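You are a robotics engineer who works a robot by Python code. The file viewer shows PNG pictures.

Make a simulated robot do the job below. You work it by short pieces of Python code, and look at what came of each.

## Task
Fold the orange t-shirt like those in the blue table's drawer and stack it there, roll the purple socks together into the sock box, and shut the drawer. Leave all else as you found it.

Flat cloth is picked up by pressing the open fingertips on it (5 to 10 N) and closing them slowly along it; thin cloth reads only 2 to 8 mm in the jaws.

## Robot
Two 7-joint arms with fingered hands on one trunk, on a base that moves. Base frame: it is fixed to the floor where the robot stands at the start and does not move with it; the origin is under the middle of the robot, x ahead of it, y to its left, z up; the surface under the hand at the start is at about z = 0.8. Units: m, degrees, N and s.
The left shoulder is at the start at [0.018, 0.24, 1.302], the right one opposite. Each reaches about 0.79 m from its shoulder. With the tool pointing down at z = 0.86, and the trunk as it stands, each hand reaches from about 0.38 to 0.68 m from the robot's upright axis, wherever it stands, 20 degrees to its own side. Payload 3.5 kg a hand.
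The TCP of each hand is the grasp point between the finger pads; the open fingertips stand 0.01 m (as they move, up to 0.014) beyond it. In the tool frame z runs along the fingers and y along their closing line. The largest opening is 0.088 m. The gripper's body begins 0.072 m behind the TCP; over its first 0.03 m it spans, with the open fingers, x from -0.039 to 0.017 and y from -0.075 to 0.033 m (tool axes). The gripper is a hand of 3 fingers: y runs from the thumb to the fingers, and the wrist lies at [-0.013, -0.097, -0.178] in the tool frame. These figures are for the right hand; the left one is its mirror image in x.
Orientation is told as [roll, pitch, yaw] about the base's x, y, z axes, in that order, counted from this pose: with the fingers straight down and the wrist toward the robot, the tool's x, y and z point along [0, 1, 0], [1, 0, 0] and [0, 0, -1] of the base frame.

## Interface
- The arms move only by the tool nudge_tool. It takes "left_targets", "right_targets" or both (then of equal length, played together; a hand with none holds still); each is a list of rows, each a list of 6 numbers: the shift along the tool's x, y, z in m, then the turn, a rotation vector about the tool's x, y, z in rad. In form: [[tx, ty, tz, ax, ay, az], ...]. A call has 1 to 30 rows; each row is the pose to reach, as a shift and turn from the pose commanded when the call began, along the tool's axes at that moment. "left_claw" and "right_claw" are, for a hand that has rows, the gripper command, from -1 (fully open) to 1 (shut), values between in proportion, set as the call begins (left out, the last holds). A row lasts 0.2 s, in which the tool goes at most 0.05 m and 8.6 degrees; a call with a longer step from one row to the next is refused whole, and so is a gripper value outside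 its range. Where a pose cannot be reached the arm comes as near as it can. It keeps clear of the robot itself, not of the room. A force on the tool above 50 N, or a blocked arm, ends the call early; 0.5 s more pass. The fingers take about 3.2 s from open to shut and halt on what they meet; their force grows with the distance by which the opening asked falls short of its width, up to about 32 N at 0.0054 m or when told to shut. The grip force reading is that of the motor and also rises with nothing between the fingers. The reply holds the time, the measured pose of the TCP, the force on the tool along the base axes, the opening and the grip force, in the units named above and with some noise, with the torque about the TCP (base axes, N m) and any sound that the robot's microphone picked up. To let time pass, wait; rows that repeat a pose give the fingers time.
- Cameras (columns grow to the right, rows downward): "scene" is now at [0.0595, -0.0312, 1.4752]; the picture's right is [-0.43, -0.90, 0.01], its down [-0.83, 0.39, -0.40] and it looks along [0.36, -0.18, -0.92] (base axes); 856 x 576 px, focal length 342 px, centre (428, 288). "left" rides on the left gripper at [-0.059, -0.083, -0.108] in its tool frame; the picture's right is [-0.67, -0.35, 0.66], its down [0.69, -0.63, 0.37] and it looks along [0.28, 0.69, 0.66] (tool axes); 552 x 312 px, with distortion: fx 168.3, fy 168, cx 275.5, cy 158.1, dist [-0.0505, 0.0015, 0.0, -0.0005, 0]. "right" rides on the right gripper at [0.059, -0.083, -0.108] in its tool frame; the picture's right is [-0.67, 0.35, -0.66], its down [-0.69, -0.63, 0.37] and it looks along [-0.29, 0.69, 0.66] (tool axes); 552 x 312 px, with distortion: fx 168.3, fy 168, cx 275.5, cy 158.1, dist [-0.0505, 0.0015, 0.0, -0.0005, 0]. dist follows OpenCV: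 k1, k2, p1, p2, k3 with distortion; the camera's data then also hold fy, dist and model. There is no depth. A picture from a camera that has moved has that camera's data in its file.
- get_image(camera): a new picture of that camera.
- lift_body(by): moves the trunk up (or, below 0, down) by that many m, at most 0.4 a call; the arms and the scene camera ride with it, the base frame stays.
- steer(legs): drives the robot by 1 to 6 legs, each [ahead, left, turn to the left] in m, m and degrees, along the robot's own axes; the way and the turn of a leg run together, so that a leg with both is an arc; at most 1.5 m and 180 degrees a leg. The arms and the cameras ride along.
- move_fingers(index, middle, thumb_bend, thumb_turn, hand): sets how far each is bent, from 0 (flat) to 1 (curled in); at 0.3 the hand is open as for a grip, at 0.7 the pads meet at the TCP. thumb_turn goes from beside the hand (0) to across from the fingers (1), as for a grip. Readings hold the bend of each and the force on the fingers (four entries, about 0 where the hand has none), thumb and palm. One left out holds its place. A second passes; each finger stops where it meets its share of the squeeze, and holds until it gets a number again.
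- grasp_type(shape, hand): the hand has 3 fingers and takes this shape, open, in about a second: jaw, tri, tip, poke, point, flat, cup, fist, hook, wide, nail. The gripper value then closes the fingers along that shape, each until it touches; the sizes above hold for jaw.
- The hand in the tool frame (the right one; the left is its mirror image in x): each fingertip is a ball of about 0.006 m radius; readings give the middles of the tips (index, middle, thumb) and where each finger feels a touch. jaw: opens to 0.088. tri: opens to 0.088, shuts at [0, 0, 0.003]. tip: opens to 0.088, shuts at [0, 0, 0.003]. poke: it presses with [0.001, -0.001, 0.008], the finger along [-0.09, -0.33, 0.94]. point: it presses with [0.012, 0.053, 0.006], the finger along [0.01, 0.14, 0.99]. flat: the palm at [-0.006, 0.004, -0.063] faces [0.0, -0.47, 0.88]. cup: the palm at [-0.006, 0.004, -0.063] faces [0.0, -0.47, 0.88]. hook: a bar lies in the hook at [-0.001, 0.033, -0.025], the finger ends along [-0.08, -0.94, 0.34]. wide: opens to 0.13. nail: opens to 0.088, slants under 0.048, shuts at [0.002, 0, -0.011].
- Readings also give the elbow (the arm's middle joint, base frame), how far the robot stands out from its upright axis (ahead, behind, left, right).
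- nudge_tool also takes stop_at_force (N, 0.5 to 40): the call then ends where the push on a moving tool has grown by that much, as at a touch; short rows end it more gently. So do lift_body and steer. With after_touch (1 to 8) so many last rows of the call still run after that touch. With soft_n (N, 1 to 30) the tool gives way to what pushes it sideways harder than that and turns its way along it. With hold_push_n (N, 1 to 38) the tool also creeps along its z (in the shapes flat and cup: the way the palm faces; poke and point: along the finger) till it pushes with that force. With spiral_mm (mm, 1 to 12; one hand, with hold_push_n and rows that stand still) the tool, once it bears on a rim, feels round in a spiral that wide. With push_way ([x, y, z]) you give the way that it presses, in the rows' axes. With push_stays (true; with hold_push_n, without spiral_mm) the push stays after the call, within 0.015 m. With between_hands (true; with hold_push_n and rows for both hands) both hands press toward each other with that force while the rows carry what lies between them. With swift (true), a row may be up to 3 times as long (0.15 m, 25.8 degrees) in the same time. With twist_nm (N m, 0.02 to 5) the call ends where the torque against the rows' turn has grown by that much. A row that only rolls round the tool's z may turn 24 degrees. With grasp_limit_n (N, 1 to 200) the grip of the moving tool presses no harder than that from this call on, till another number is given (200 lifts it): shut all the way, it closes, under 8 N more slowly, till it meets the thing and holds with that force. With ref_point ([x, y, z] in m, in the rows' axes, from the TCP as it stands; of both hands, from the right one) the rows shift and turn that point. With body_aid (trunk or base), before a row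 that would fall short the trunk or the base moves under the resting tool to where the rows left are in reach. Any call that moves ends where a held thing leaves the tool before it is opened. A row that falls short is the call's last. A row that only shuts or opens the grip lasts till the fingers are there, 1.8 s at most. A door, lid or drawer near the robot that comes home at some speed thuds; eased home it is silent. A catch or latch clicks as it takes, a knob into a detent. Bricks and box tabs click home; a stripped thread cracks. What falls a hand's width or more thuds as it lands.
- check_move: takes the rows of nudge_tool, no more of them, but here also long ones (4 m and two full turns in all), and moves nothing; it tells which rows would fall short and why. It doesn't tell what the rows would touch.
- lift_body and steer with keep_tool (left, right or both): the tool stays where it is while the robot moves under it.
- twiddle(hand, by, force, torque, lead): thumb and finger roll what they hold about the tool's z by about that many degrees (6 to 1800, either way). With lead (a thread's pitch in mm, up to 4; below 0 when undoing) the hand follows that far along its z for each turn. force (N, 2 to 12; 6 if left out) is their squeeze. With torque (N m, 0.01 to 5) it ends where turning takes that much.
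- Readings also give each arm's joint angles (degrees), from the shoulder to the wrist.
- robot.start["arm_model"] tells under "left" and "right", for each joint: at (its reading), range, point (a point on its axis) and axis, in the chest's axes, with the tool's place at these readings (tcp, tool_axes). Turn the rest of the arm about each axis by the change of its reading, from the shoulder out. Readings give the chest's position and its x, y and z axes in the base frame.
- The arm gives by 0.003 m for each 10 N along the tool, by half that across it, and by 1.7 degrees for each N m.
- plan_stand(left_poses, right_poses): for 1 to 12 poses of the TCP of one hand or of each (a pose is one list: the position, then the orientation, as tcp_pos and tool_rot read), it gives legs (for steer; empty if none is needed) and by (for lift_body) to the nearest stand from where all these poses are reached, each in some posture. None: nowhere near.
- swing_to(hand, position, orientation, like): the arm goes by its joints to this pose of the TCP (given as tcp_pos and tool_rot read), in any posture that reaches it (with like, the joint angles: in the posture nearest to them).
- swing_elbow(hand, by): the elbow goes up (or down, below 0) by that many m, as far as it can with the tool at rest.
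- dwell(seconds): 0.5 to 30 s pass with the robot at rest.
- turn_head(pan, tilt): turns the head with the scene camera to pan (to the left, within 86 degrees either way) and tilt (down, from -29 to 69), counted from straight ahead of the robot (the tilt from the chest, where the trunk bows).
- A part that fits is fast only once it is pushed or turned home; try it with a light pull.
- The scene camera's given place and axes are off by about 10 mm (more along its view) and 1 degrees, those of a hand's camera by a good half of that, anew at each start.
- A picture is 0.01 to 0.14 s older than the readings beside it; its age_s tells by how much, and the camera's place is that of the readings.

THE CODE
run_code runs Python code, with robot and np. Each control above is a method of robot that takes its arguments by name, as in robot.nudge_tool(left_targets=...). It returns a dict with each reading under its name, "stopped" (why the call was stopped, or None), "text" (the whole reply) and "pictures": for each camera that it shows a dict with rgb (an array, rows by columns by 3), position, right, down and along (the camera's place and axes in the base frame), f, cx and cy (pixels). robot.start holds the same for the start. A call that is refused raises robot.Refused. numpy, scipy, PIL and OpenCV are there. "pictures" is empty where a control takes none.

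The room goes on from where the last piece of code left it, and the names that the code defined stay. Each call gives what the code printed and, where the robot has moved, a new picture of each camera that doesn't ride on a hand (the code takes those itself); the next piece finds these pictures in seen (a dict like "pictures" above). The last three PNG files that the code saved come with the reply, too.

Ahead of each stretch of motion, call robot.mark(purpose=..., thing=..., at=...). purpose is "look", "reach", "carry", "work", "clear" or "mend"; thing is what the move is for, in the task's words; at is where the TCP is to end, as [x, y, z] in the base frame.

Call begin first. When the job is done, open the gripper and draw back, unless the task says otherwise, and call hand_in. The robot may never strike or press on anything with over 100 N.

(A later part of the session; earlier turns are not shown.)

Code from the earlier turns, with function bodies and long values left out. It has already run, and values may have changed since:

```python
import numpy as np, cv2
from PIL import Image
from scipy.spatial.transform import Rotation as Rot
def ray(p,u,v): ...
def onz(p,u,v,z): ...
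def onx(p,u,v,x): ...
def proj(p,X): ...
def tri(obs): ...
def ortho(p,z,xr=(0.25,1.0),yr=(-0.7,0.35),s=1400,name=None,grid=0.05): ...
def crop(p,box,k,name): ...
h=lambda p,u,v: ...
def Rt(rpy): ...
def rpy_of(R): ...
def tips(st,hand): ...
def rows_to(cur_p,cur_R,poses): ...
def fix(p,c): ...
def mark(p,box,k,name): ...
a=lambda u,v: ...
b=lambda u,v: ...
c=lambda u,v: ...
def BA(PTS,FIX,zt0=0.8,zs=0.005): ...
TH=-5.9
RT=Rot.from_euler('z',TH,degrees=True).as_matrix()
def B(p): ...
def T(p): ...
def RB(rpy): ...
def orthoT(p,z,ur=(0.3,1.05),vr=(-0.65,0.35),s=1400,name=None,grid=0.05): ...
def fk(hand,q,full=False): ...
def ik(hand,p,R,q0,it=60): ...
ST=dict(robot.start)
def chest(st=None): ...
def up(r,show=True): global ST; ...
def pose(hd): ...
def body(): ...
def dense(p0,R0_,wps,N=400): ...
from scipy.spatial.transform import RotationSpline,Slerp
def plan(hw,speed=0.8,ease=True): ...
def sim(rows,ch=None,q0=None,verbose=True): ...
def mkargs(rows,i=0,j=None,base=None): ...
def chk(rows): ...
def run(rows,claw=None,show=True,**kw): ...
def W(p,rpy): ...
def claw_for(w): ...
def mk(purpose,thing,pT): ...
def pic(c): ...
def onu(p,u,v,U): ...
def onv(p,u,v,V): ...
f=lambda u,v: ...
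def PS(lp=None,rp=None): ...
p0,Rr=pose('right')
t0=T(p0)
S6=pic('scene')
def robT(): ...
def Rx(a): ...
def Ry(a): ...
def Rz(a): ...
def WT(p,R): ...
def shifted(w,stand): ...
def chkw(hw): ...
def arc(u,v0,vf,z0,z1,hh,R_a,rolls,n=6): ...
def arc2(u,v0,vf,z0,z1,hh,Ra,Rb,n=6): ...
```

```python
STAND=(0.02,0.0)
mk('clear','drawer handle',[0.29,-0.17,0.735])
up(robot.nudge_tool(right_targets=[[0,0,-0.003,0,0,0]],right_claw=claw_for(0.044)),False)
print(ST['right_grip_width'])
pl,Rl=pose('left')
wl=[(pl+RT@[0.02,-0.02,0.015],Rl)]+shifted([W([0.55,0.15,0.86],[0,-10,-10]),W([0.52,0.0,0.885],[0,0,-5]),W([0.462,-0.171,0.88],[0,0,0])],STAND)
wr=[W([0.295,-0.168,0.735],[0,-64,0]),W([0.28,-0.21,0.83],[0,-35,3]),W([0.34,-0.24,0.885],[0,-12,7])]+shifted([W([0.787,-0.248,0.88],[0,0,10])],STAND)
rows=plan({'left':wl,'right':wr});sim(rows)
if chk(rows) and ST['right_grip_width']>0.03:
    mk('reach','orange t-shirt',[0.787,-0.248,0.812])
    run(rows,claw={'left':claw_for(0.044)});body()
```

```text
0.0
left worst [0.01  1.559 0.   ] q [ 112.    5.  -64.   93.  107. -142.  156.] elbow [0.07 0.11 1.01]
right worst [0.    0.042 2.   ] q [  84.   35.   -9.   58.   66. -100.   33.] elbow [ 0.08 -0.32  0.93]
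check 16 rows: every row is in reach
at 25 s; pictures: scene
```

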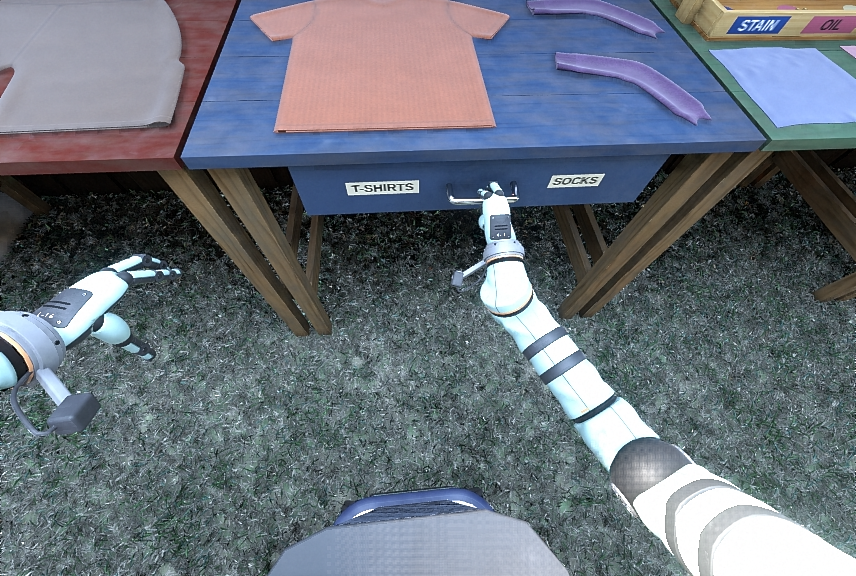

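```python
r=robot.get_image(camera='right');print(r['text'][:1500])
mark(fix(r['pictures']['right'],'right'),(100,50,400,312),3,'a.png')
```

```text
taken
at 25 s; pictures: a.png
```

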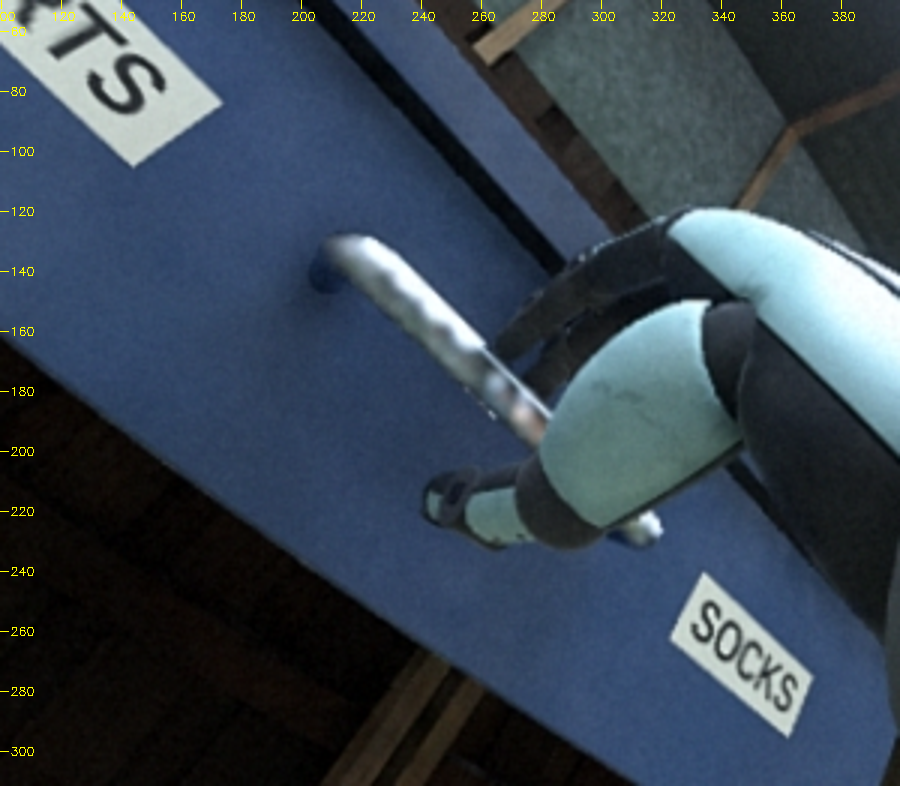

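```python
rows=plan({'left':wl,'right':wr})
mk('reach','orange t-shirt',[0.787,-0.248,0.812])
run(rows,claw={'left':claw_for(0.044)});body()
```

```text
t 29.4 stopped: None
  left T [ 0.1009 -0.173   0.881 ] [ 0.1 -0.2  0.1] F [-1.5, -0.2, 0.3] w 0.0435 gf 0.0 q [119.9, 9.3, -71.5, 94.3, 107.8, -128.7, 152.5] elb [0.07 0.12 1.06]
  right T [ 0.4253 -0.2504  0.8796] [0.  0.2 9.8] F [0.6, -0.6, 2.4] w 0.0437 gf 0.1 q [83.9, 34.6, -8.0, 58.9, 66.0, -101.9, 34.6] elb [ 0.07 -0.32  0.93]
  * left joints allow a turn about the tool's z of: [160.0, -10.0]
  * right joints allow a turn about the tool's z of: [40.0, -30.0]
trunk travel left (down, up) [-0.099, 0.356]
robot x, y, heading [-0.3392, 0.0365, -5.6]
stands out [0.82, 0.24, 0.31, 0.39]
chest position [-0.2645, 0.0264, 1.0075]
chest axes [[0.9392, -0.0936, -0.3304], [0.0996, 0.995, 0.0013], [0.3286, -0.0342, 0.9438]]
head pan, tilt [-5.0, 42.1]
at 29 s; pictures: scene
```

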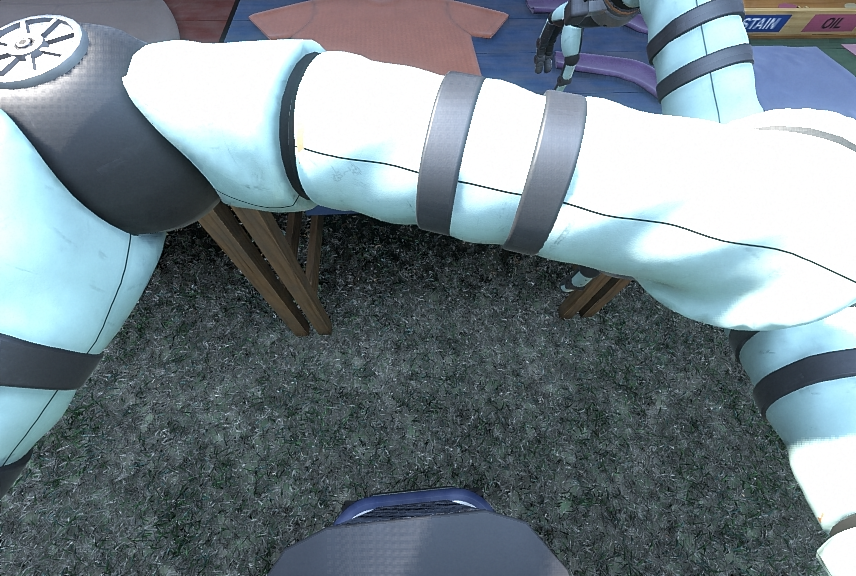

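```python
up(robot.steer(legs=[[0.36,0.0,-0.3]]));body();print(robT())
S7=pic('scene');L7=pic('left');R7=pic('right')
OUT=np.array([[0.425,0.1849],[0.7209,0.1845],[0.7077,0.2227],[0.8083,0.2853],[0.8815,0.1561],[0.9312,0.057],[0.9292,-0.0566],[0.8813,-0.1559],[0.8062,-0.2834],[0.7041,-0.2204],[0.7172,-0.1838],[0.4241,-0.1814]])
def ov(p,name,k=2,polys=(),z=0.802,pts=()):
    im=np.array(Image.fromarray(p['rgb']).resize((p['rgb'].shape[1]*k,p['rgb'].shape[0]*k),Image.BICUBIC))
    for poly in polys:
        poly=np.array(poly)
        for A_,B_ in zip(poly,np.roll(poly,-1,0)):
            for s in np.linspace(0,1,int(np.linalg.norm(A_-B_)/0.01)+2):
                uv=(proj(p,B(np.r_[A_+(B_-A_)*s,z]))+.5)*k
                if abs(uv).max()<5000: cv2.circle(im,tuple(int(x) for x in uv),1,(0,255,0),-1)
    for q in pts:
        uv=(proj(p,B(q))+.5)*k
        if abs(uv).max()<5000: cv2.circle(im,tuple(int(x) for x in uv),3,(255,0,0),-1)
    Image.fromarray(im).save(name)
ov(L7,'a.png',2,[OUT]);ov(R7,'b.png',2,[OUT])
```

```text
t 32.6 stopped: None
  left T [ 0.4612 -0.175   0.881 ] [ 0.1 -0.2 -0.2] F [-1.7, -0.7, -0.3] w 0.0435 gf 0.1 q [119.8, 9.3, -71.5, 94.3, 107.8, -128.7, 152.4] elb [0.43 0.12 1.06]
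  right T [ 0.7855 -0.2538  0.8801] [0.  0.3 9.6] F [-1.5, 0.5, 2.3] w 0.0437 gf 0.1 q [84.0, 34.6, -8.0, 58.7, 66.0, -101.9, 34.5] elb [ 0.43 -0.32  0.93]
trunk travel left (down, up) [-0.099, 0.356]
robot x, y, heading [0.018, -0.0024, -6.0]
stands out [0.82, 0.25, 0.31, 0.39]
chest position [0.0946, -0.0108, 1.0076]
chest axes [[0.9388, -0.0982, -0.3302], [0.1045, 0.9945, 0.0014], [0.3283, -0.0358, 0.9439]]
head pan, tilt [-5.0, 42.1]
(array([ 0.0185, -0.004 ]), -0.09999999999999964)
at 33 s; pictures: scene, a.png, b.png
```

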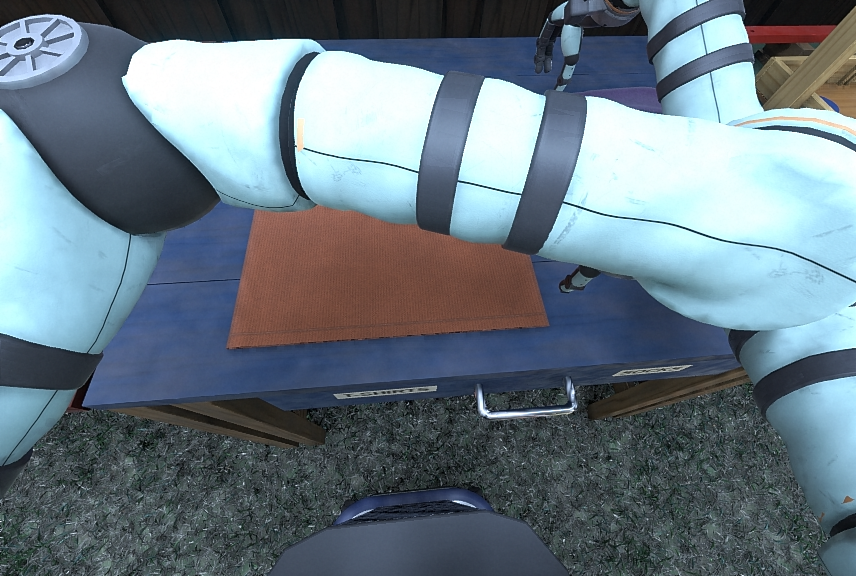

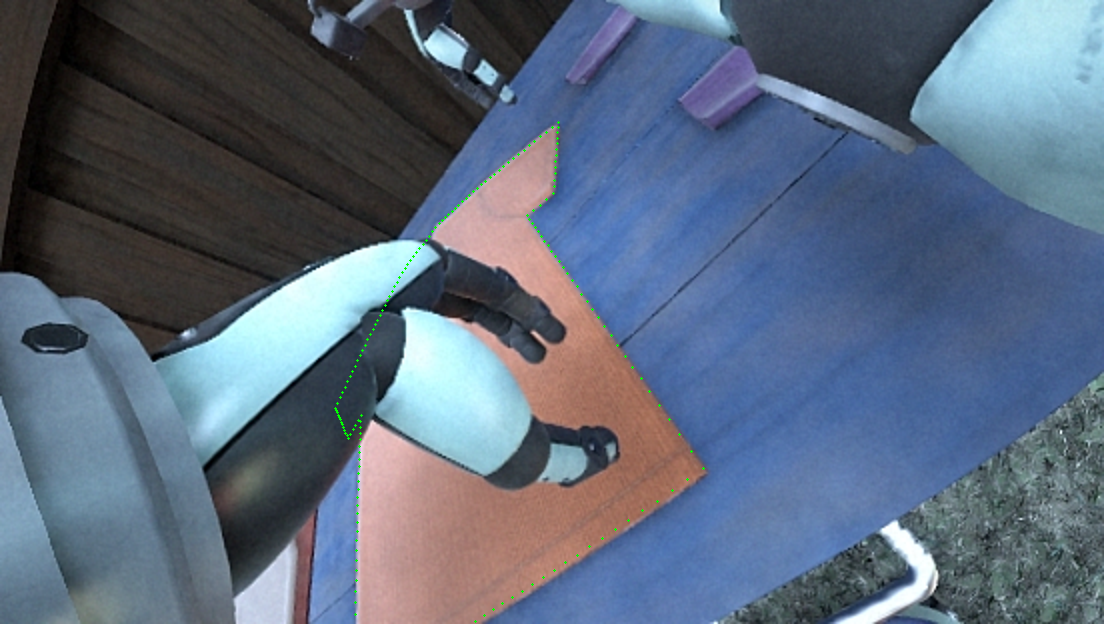

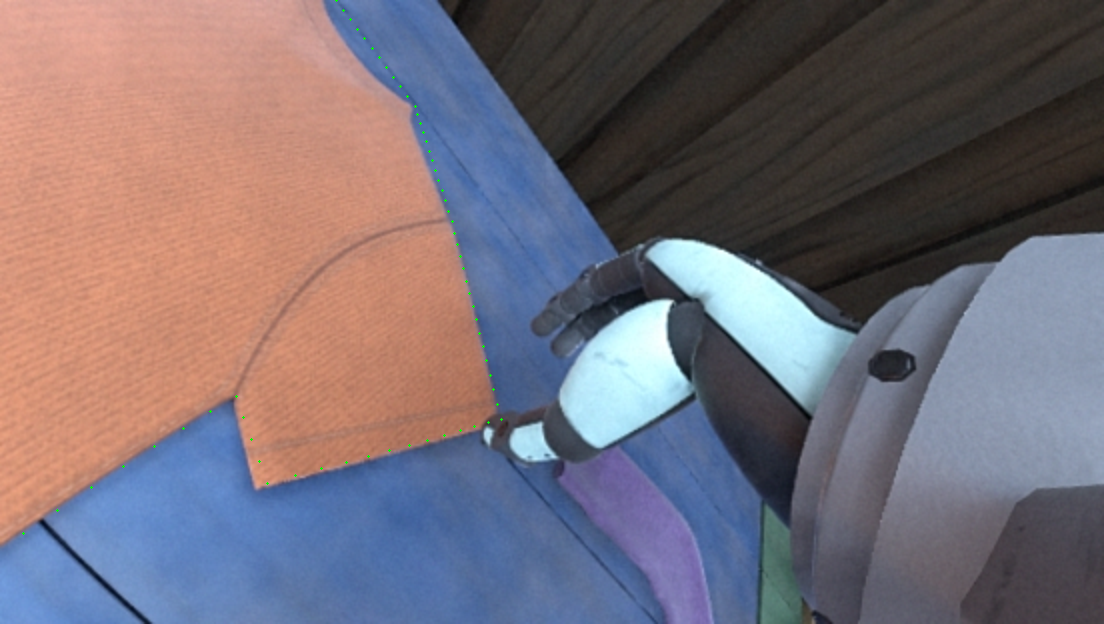

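```python
mk('reach','orange t-shirt',[0.789,-0.241,0.812])
rows=plan({'left':[W([0.464,-0.169,0.819],[0,0,0])],'right':[W([0.789,-0.241,0.819],[0,0,10])]},speed=0.6)
run(rows)
Z=[[0]*6]
up(robot.nudge_tool(left_targets=Z*4,right_targets=Z*4,hold_push_n=7))
print(ST['left_finger forces'],ST['right_finger forces'],ST['left_fingertips'],ST['right_fingertips'])
```

```text
t 33.7 stopped: None
  left T [ 0.4639 -0.1687  0.819 ] [ 0.1 -0.2 -0.2] F [0.8, -1.1, 1.5] w 0.0435 gf 0.1 q [111.8, 8.0, -75.9, 95.9, 98.2, -125.7, 152.4] elb [0.44 0.12 1.01]
  right T [ 0.7886 -0.2412  0.8183] [-0.1 -0.1 10.1] F [0.0, 1.2, 1.1] w 0.0437 gf 0.1 q [78.4, 32.2, -10.1, 58.9, 61.1, -92.6, 31.3] elb [ 0.42 -0.32  0.9 ]
  * left joints allow a turn about the tool's z of: [170.0, -10.0]
  * right joints allow a turn about the tool's z of: [20.0, -30.0]
t 35.0 stopped: None
  left T [ 0.4639 -0.1688  0.8149] [ 0.1 -0.2 -0.2] F [0.6, -0.2, 2.1] w 0.0435 gf 0.1 q [111.4, 7.8, -76.2, 95.8, 97.5, -125.4, 152.3] elb [0.44 0.12 1.01]
  right T [ 0.7886 -0.2407  0.8129] [-0.1 -0.1 10.1] F [-0.3, 0.4, 0.8] w 0.0437 gf 0.1 q [78.0, 32.0, -10.3, 58.8, 60.8, -91.7, 31.0] elb [ 0.42 -0.32  0.9 ]
  * left joints allow a turn about the tool's z of: [170.0, -10.0]
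  * right joints allow a turn about the tool's z of: [20.0, -40.0]
[0.1, 0.1, 0.1, 0.1, 0.0, 0.0] [0.0, 0.0, 0.0, 0.0, 0.0, 0.0] [[-0.0045, 0.0275, 0.0033], [0.0082, 0.0279, 0.0027], [0.0001, -0.0281, 0.0021]] [[0.005, 0.028, 0.0039], [-0.0086, 0.0285, 0.0031], [-0.0004, -0.0288, 0.0031]]
at 35 s; pictures: scene
```

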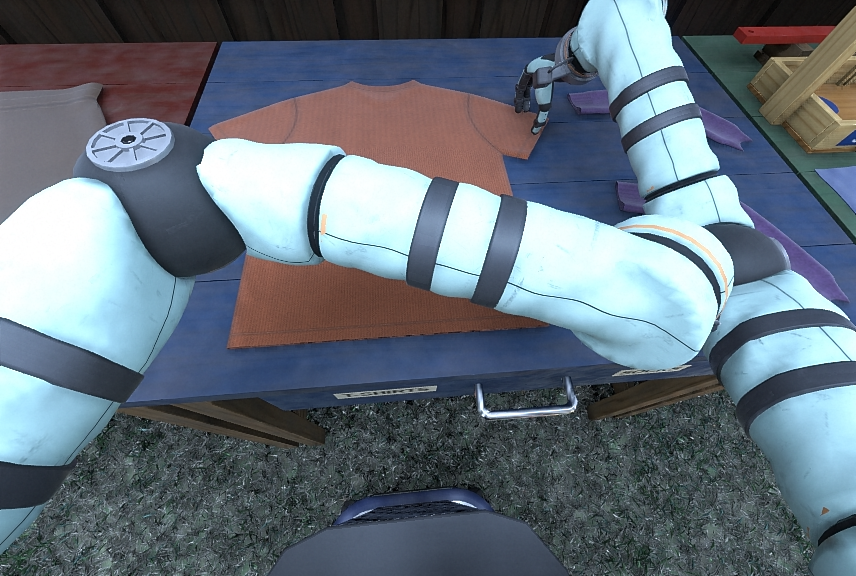

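```python
up(robot.nudge_tool(left_targets=Z*8,right_targets=Z*8,hold_push_n=7))
print(ST['left_finger forces'],ST['right_finger forces'],ST['left_fingertips'],ST['right_fingertips'])
def hands(k=4,box=(170,90,400,290),name='h.png'):
    global LP,RP
    LP=pic('left');RP=pic('right')
    bl=(box[0]+0,box[1],box[2]+0,box[3]);br=(552-box[2],box[1],552-box[0],box[3])
    ims=[Image.fromarray(p['rgb']).crop(b_).resize(((box[2]-box[0])*k,(box[3]-box[1])*k),Image.BICUBIC) for p,b_ in ((LP,bl),(RP,br))]
    Image.fromarray(np.hstack([np.array(i) for i in ims])).save(name)
hands()
```

```text
t 37.1 stopped: None
  left T [ 0.4635 -0.1686  0.8115] [ 0.1 -0.3 -0.2] F [1.7, -0.6, 7.8] w 0.0435 gf 0.0 q [110.9, 7.6, -76.6, 95.6, 96.7, -125.1, 152.1] elb [0.44 0.12 1.  ]
  right T [ 0.789  -0.2412  0.8111] [-0.1 -0.3 10.2] F [0.1, 1.1, 6.8] w 0.0433 gf 0.0 q [77.9, 31.9, -10.3, 58.2, 60.5, -90.8, 30.2] elb [ 0.42 -0.32  0.9 ]
  * left joints allow a turn about the tool's z of: [170.0, -10.0]
  * right joints allow a turn about the tool's z of: [20.0, -40.0]
[0.0, 0.0, 0.1, 0.0, 0.0, 0.0] [0.1, 0.0, 0.0, 0.0, 0.0, 0.1] [[-0.0058, 0.0278, 0.0038], [0.0082, 0.0279, 0.0027], [-0.0006, -0.0288, 0.003]] [[0.0039, 0.0263, 0.0027], [-0.0085, 0.0262, 0.0043], [-0.0005, -0.0287, 0.0023]]
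at 37 s; pictures: scene, h.png
```

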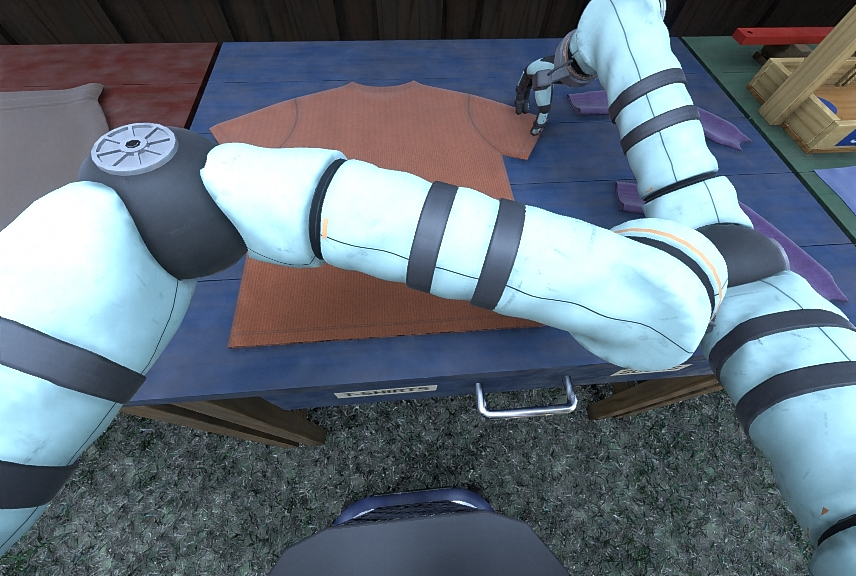

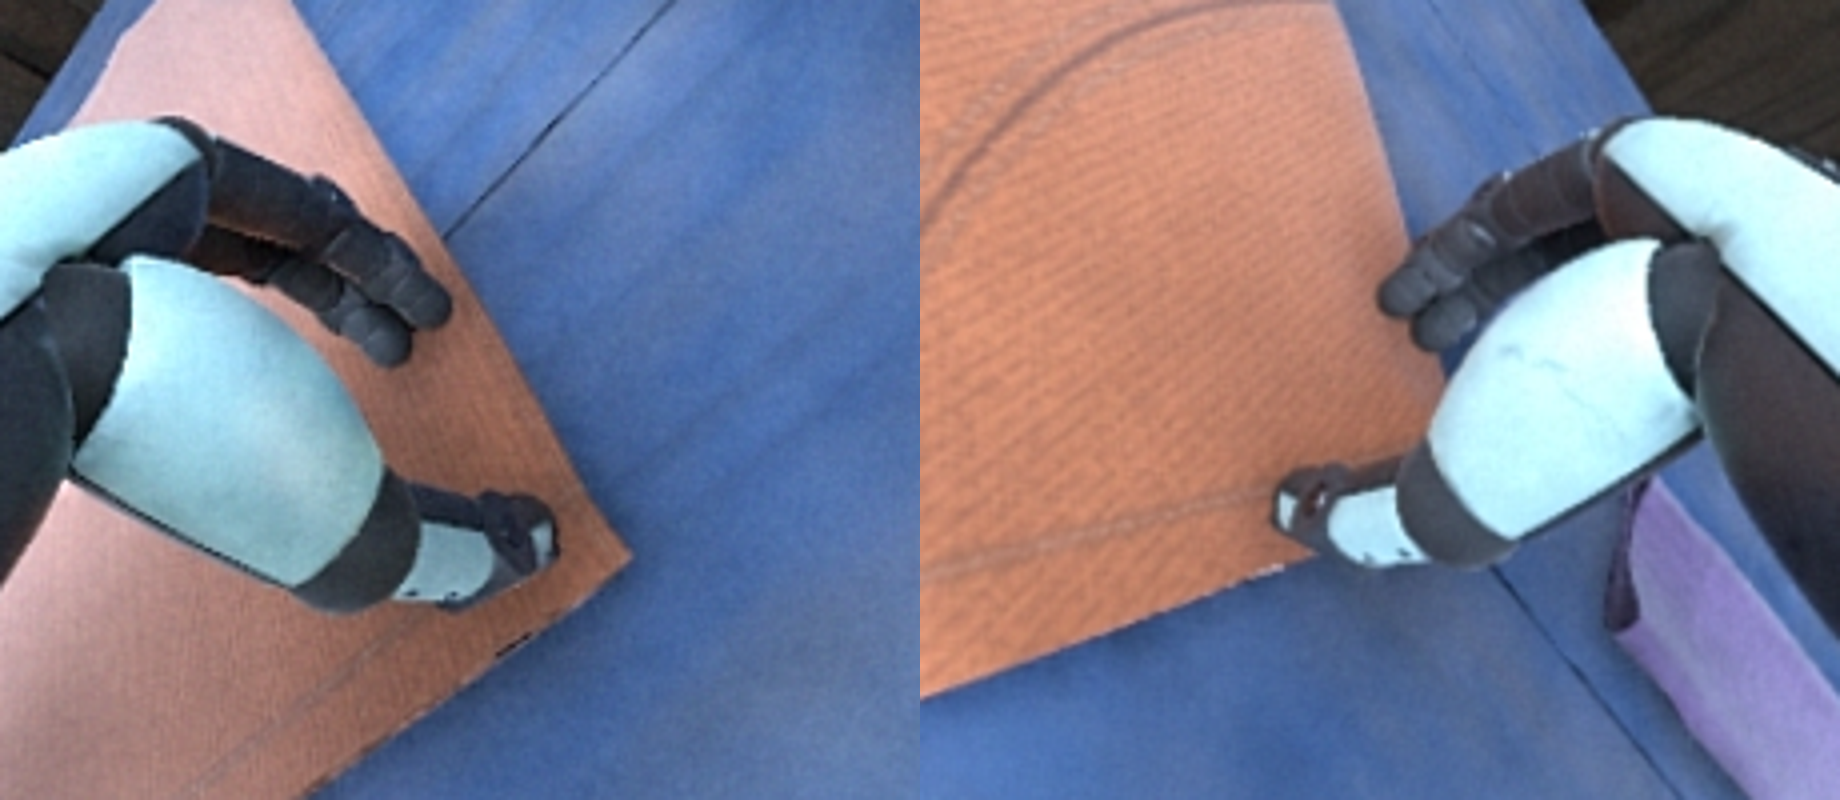

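```python
lt=[[0,0.016*min(1,(i+1)/8),0,0,0,0] for i in range(11)]
up(robot.nudge_tool(left_targets=lt,right_targets=Z*11,left_claw=1,right_claw=1,hold_push_n=7))
print(ST['left_finger forces'],ST['right_finger forces'],ST['left_fingertips'],ST['right_fingertips'])
hands()
```

```text
t 40.2 stopped: None
  left T [ 0.4791 -0.1695  0.8116] [ 0.1 -0.1 -0.3] F [-3.1, -3.2, 4.2] w 0.0 gf 32.2 q [109.8, 8.0, -75.6, 93.0, 94.4, -123.4, 147.8] elb [0.44 0.13 1.  ]
  right T [ 0.7883 -0.2407  0.8115] [-0.1 -0.2 10.1] F [-1.9, 1.3, 6.5] w 0.0 gf 32.2 q [78.0, 31.9, -10.3, 58.1, 60.5, -91.0, 30.4] elb [ 0.42 -0.32  0.9 ]
  * left joints allow a turn about the tool's z of: [170.0, -10.0]
  * right joints allow a turn about the tool's z of: [20.0, -40.0]
[0.0, 0.0, 0.0, 0.0, 0.1, 0.0] [0.0, 0.0, 0.0, 0.0, 0.0, 0.0] [[-0.0054, 0.0011, 0.0028], [0.0091, 0.0018, 0.0032], [0.0006, -0.0086, 0.0029]] [[0.0053, 0.0001, 0.0024], [-0.0093, 0.0016, 0.004], [-0.0001, -0.0119, 0.0028]]
at 40 s; pictures: scene, h.png
```

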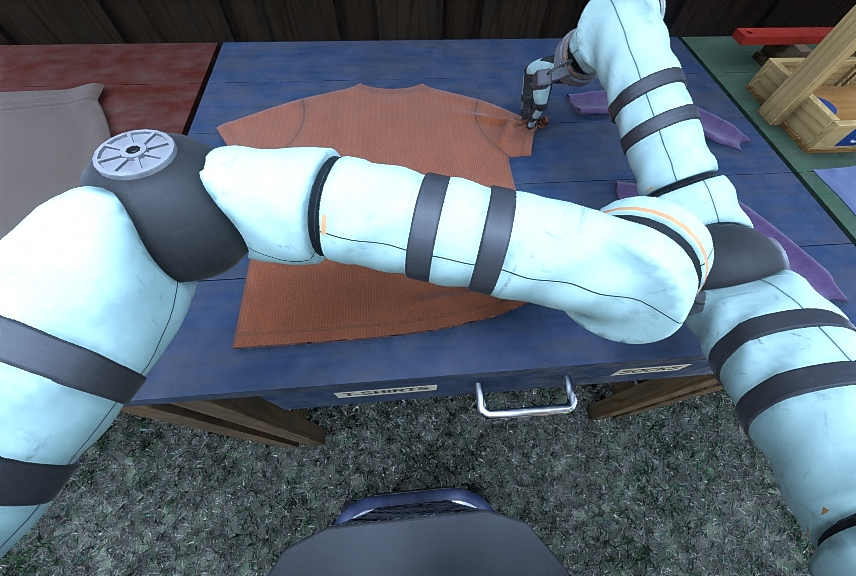

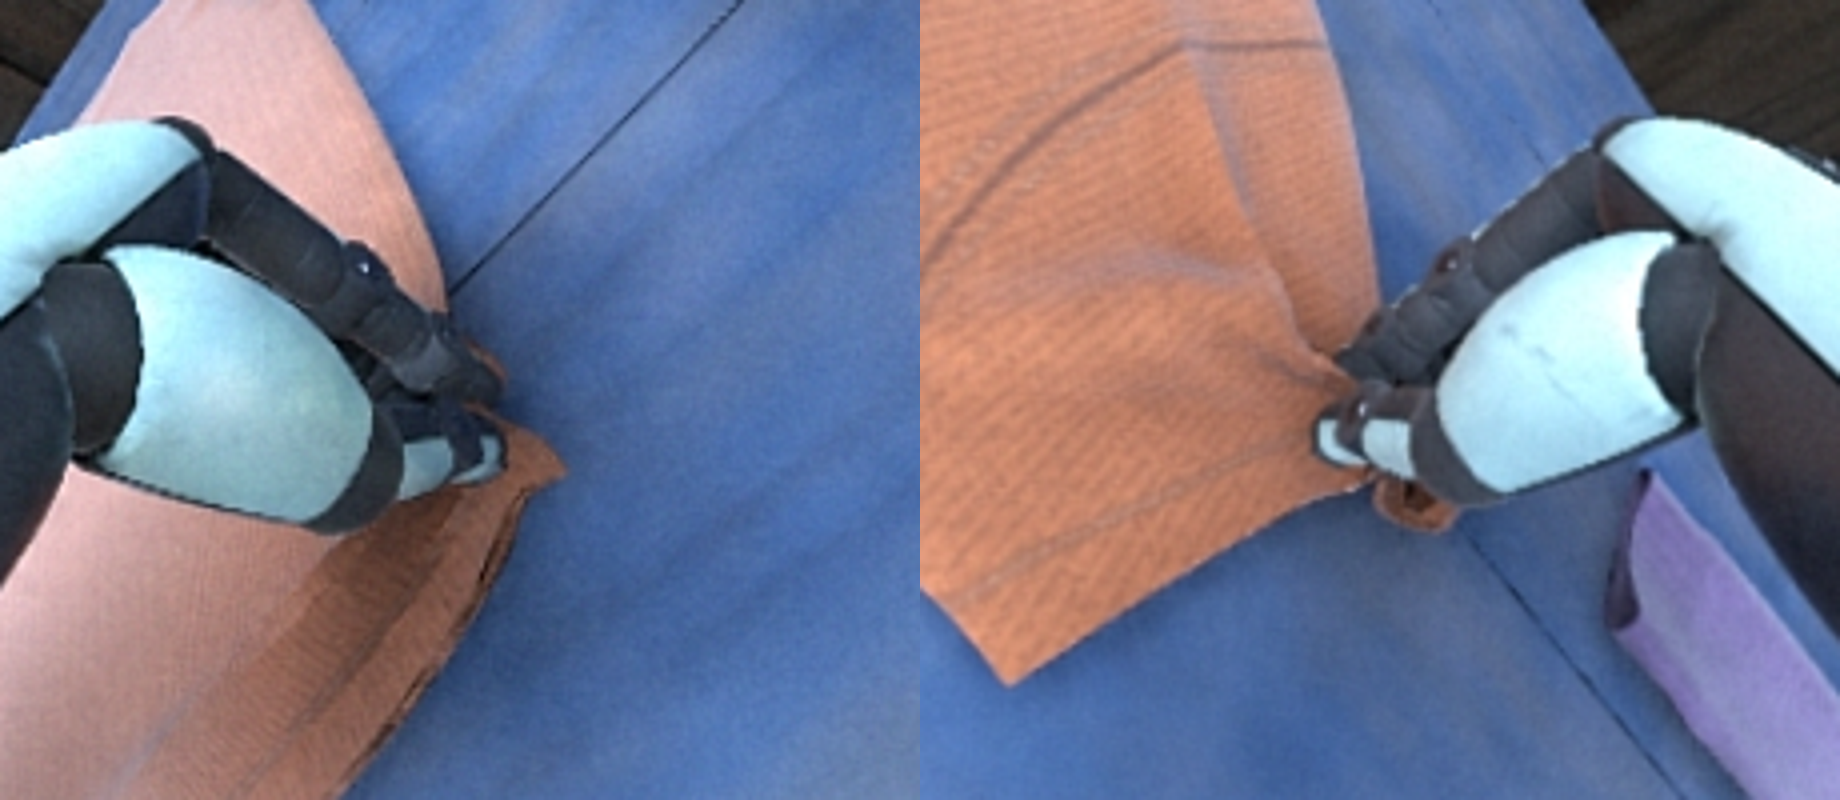

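```python
def top(name='o.png',z=0.803,ur=(0.35,1.0),vr=(-0.4,0.35),s=1600,n=3):
    global SP
    ims=[pic('scene') for _ in range(n)];SP=dict(ims[0]);SP['rgb']=np.mean([i['rgb'] for i in ims],0).astype(np.uint8)
    return orthoT(SP,z,ur,vr,s,name)
top()
ov(SP,'a.png',2,[OUT])
```

```text
at 40 s; pictures: o.png, a.png
```

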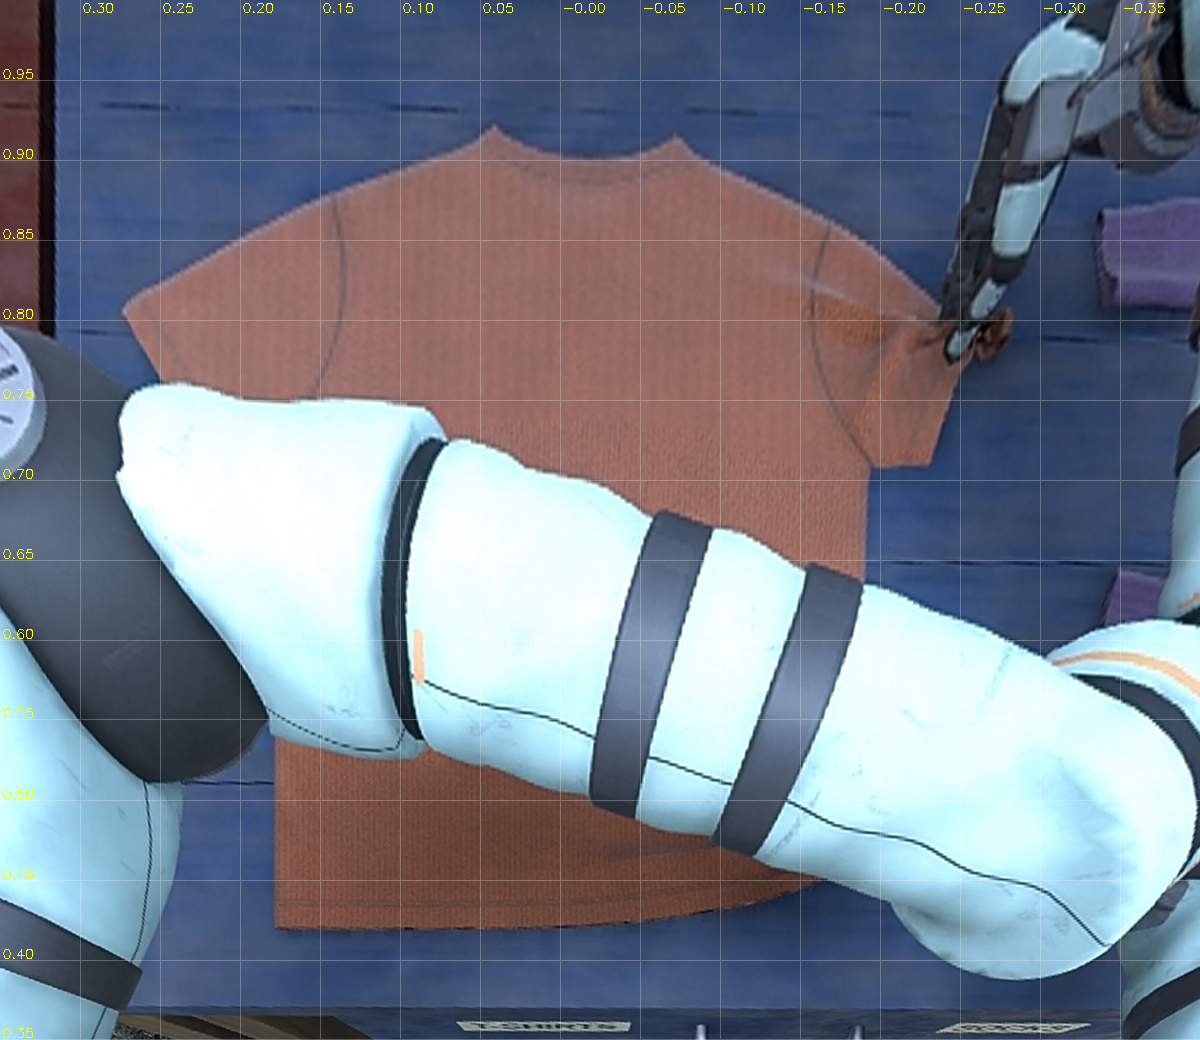

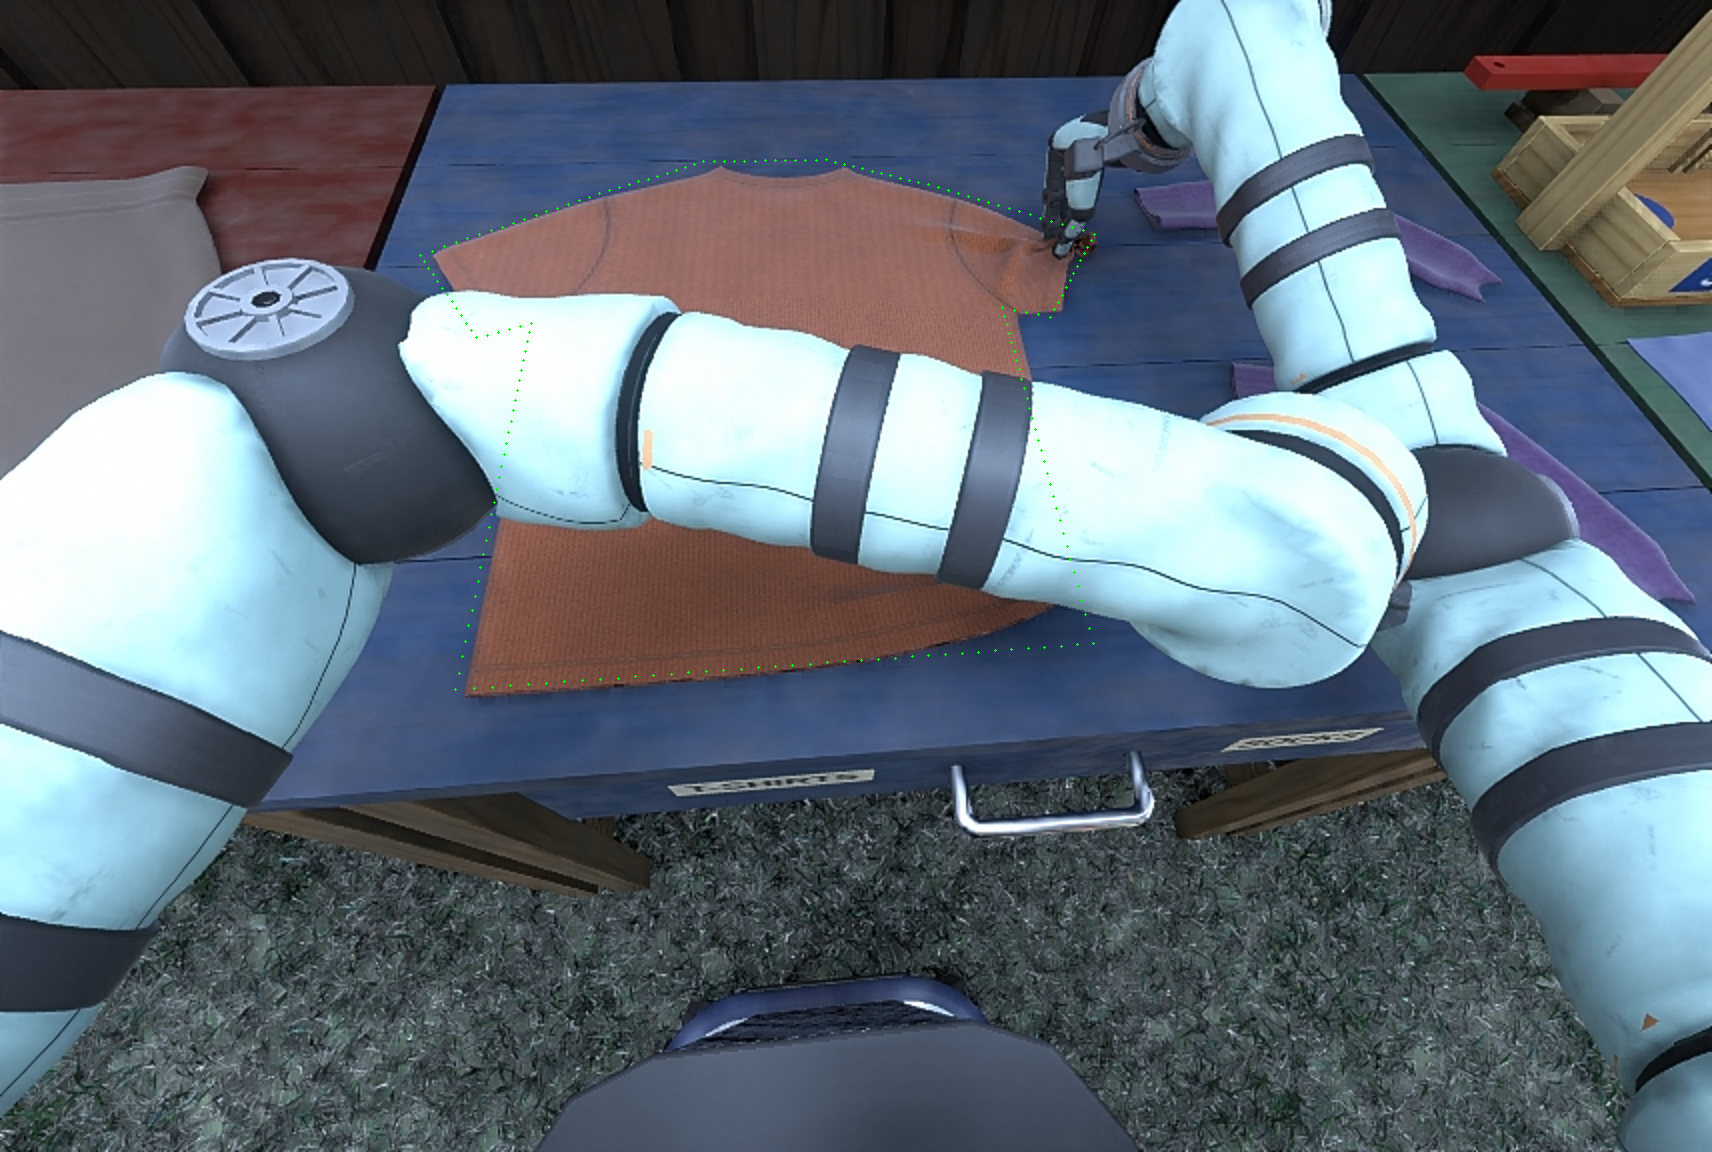

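```python
def foldarc(hd,end,hh,Rb,n=8,upto=1.0):
    p0,Ra=pose(hd);p0=T(p0);Ra=RT.T@Ra;end=np.array(end,float)
    sl=Slerp([0,1],Rot.from_matrix([Ra,Rb]));out=[]
    for i in range(1,n+1):
        s=i/n*upto;a_=np.pi*s;k=(1-np.cos(a_))/2
        p=p0+(end-p0)*k;p[2]+=hh*np.sin(a_)
        out.append(WT(p,sl(s).as_matrix()))
    return out
wl=foldarc('left',[0.472,-0.034,0.822],0.052,Rx(-45)@Rt([0,0,0]),upto=0.9)
wr=foldarc('right',[0.788,0.028,0.822],0.105,Rt([-8,-22,5]),upto=0.9)
rows=plan({'left':wl,'right':wr},speed=0.45);sim(rows)
if chk(rows):
    mk('work','orange t-shirt',[0.788,0.028,0.822])
    run(rows);top();hands(2,(60,0,500,312))
```

```text
left worst [0.    0.049 2.   ] q [ 76.  46. -58. 137.  58. -92. 143.] elbow [0.41 0.37 0.9 ]
right worst [0.    0.024 1.   ] q [ 89.   9. -32.  57.  27. -83.  66.] elbow [ 0.44 -0.18  0.91]
check 17 rows: every row is in reach
t 44.9 stopped: None
  left T [ 0.4734 -0.0372  0.8341] [-40.4   0.3   0.2] F [2.9, 0.4, 0.3] w 0.0 gf 31.9 q [75.6, 45.7, -57.9, 137.5, 58.0, -92.8, 143.2] elb [0.4  0.36 0.9 ]
  right T [0.7902 0.0209 0.8507] [ -7.1 -19.7   5.4] F [0.1, 0.0, 0.6] w 0.0 gf 31.7 q [89.0, 8.3, -30.7, 56.7, 25.5, -83.3, 64.8] elb [ 0.43 -0.17  0.91]
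  * left joints allow a turn about the tool's z of: [190.0, -20.0]
  * right joints allow a turn about the tool's z of: [40.0, -70.0]
at 45 s; pictures: scene, o.png, h.png
```

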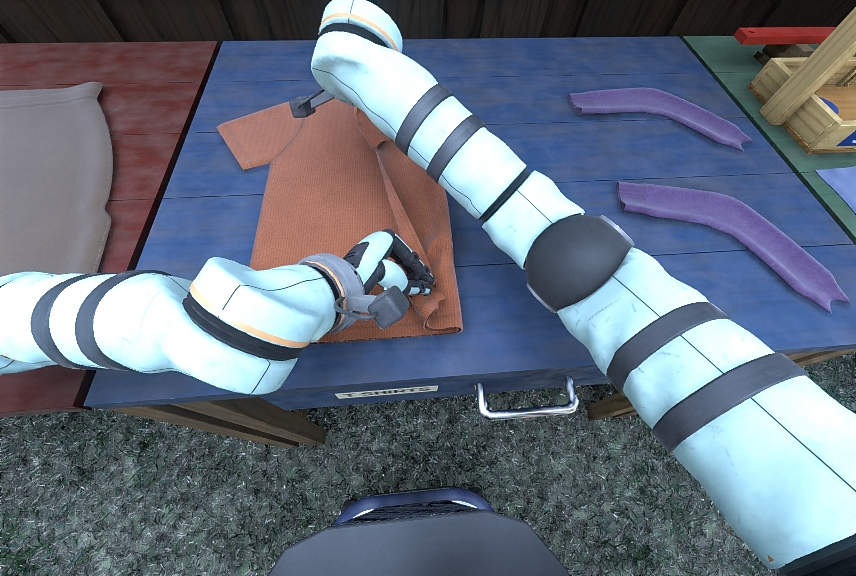

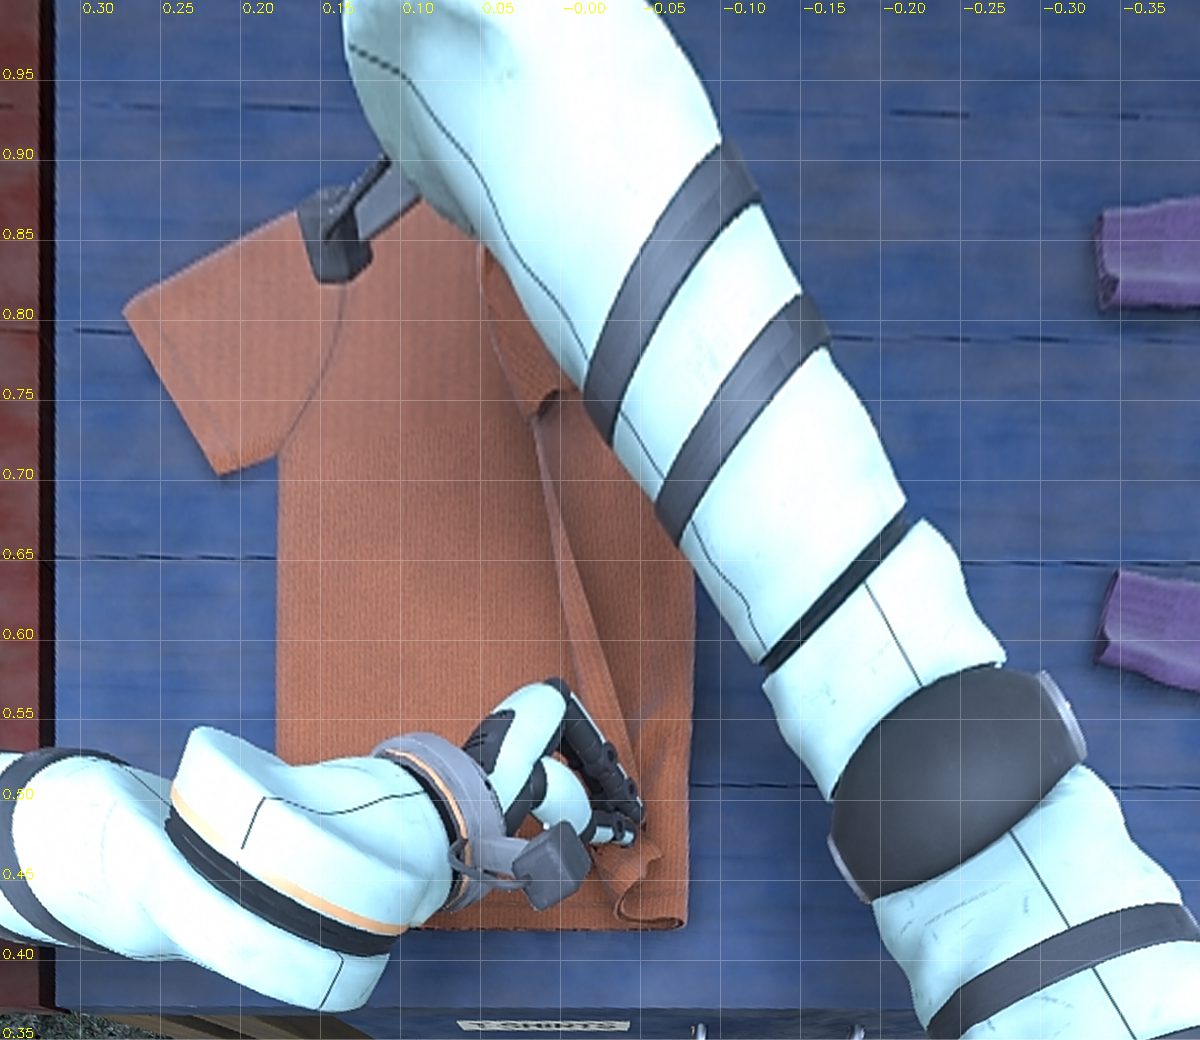

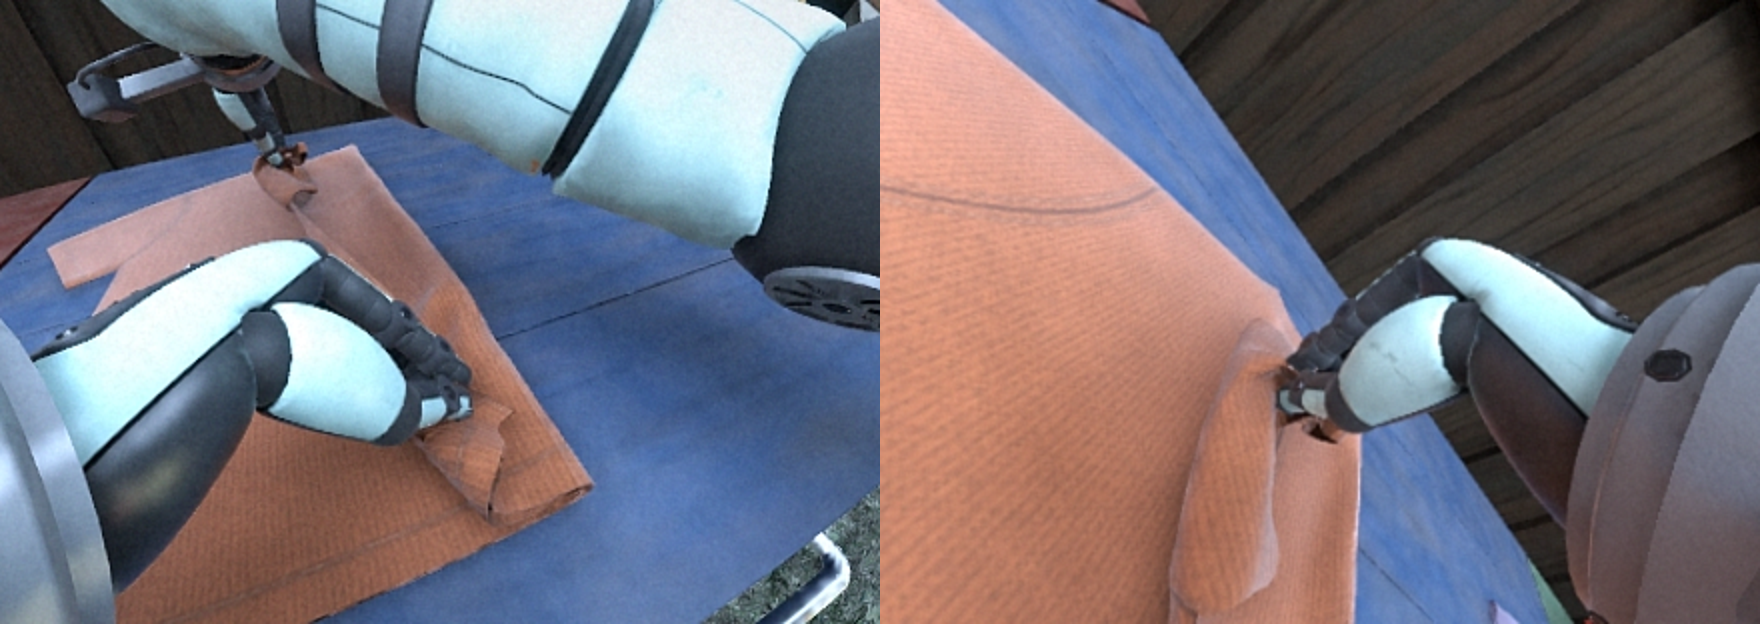

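```python
a_=orthoT(LP,0.806,(0.38,1.0),(-0.2,0.2),1600,'a.png')
b_=orthoT(RP,0.806,(0.6,1.0),(-0.2,0.2),1600,'b.png')
```

```text
at 45 s; pictures: a.png, b.png
```

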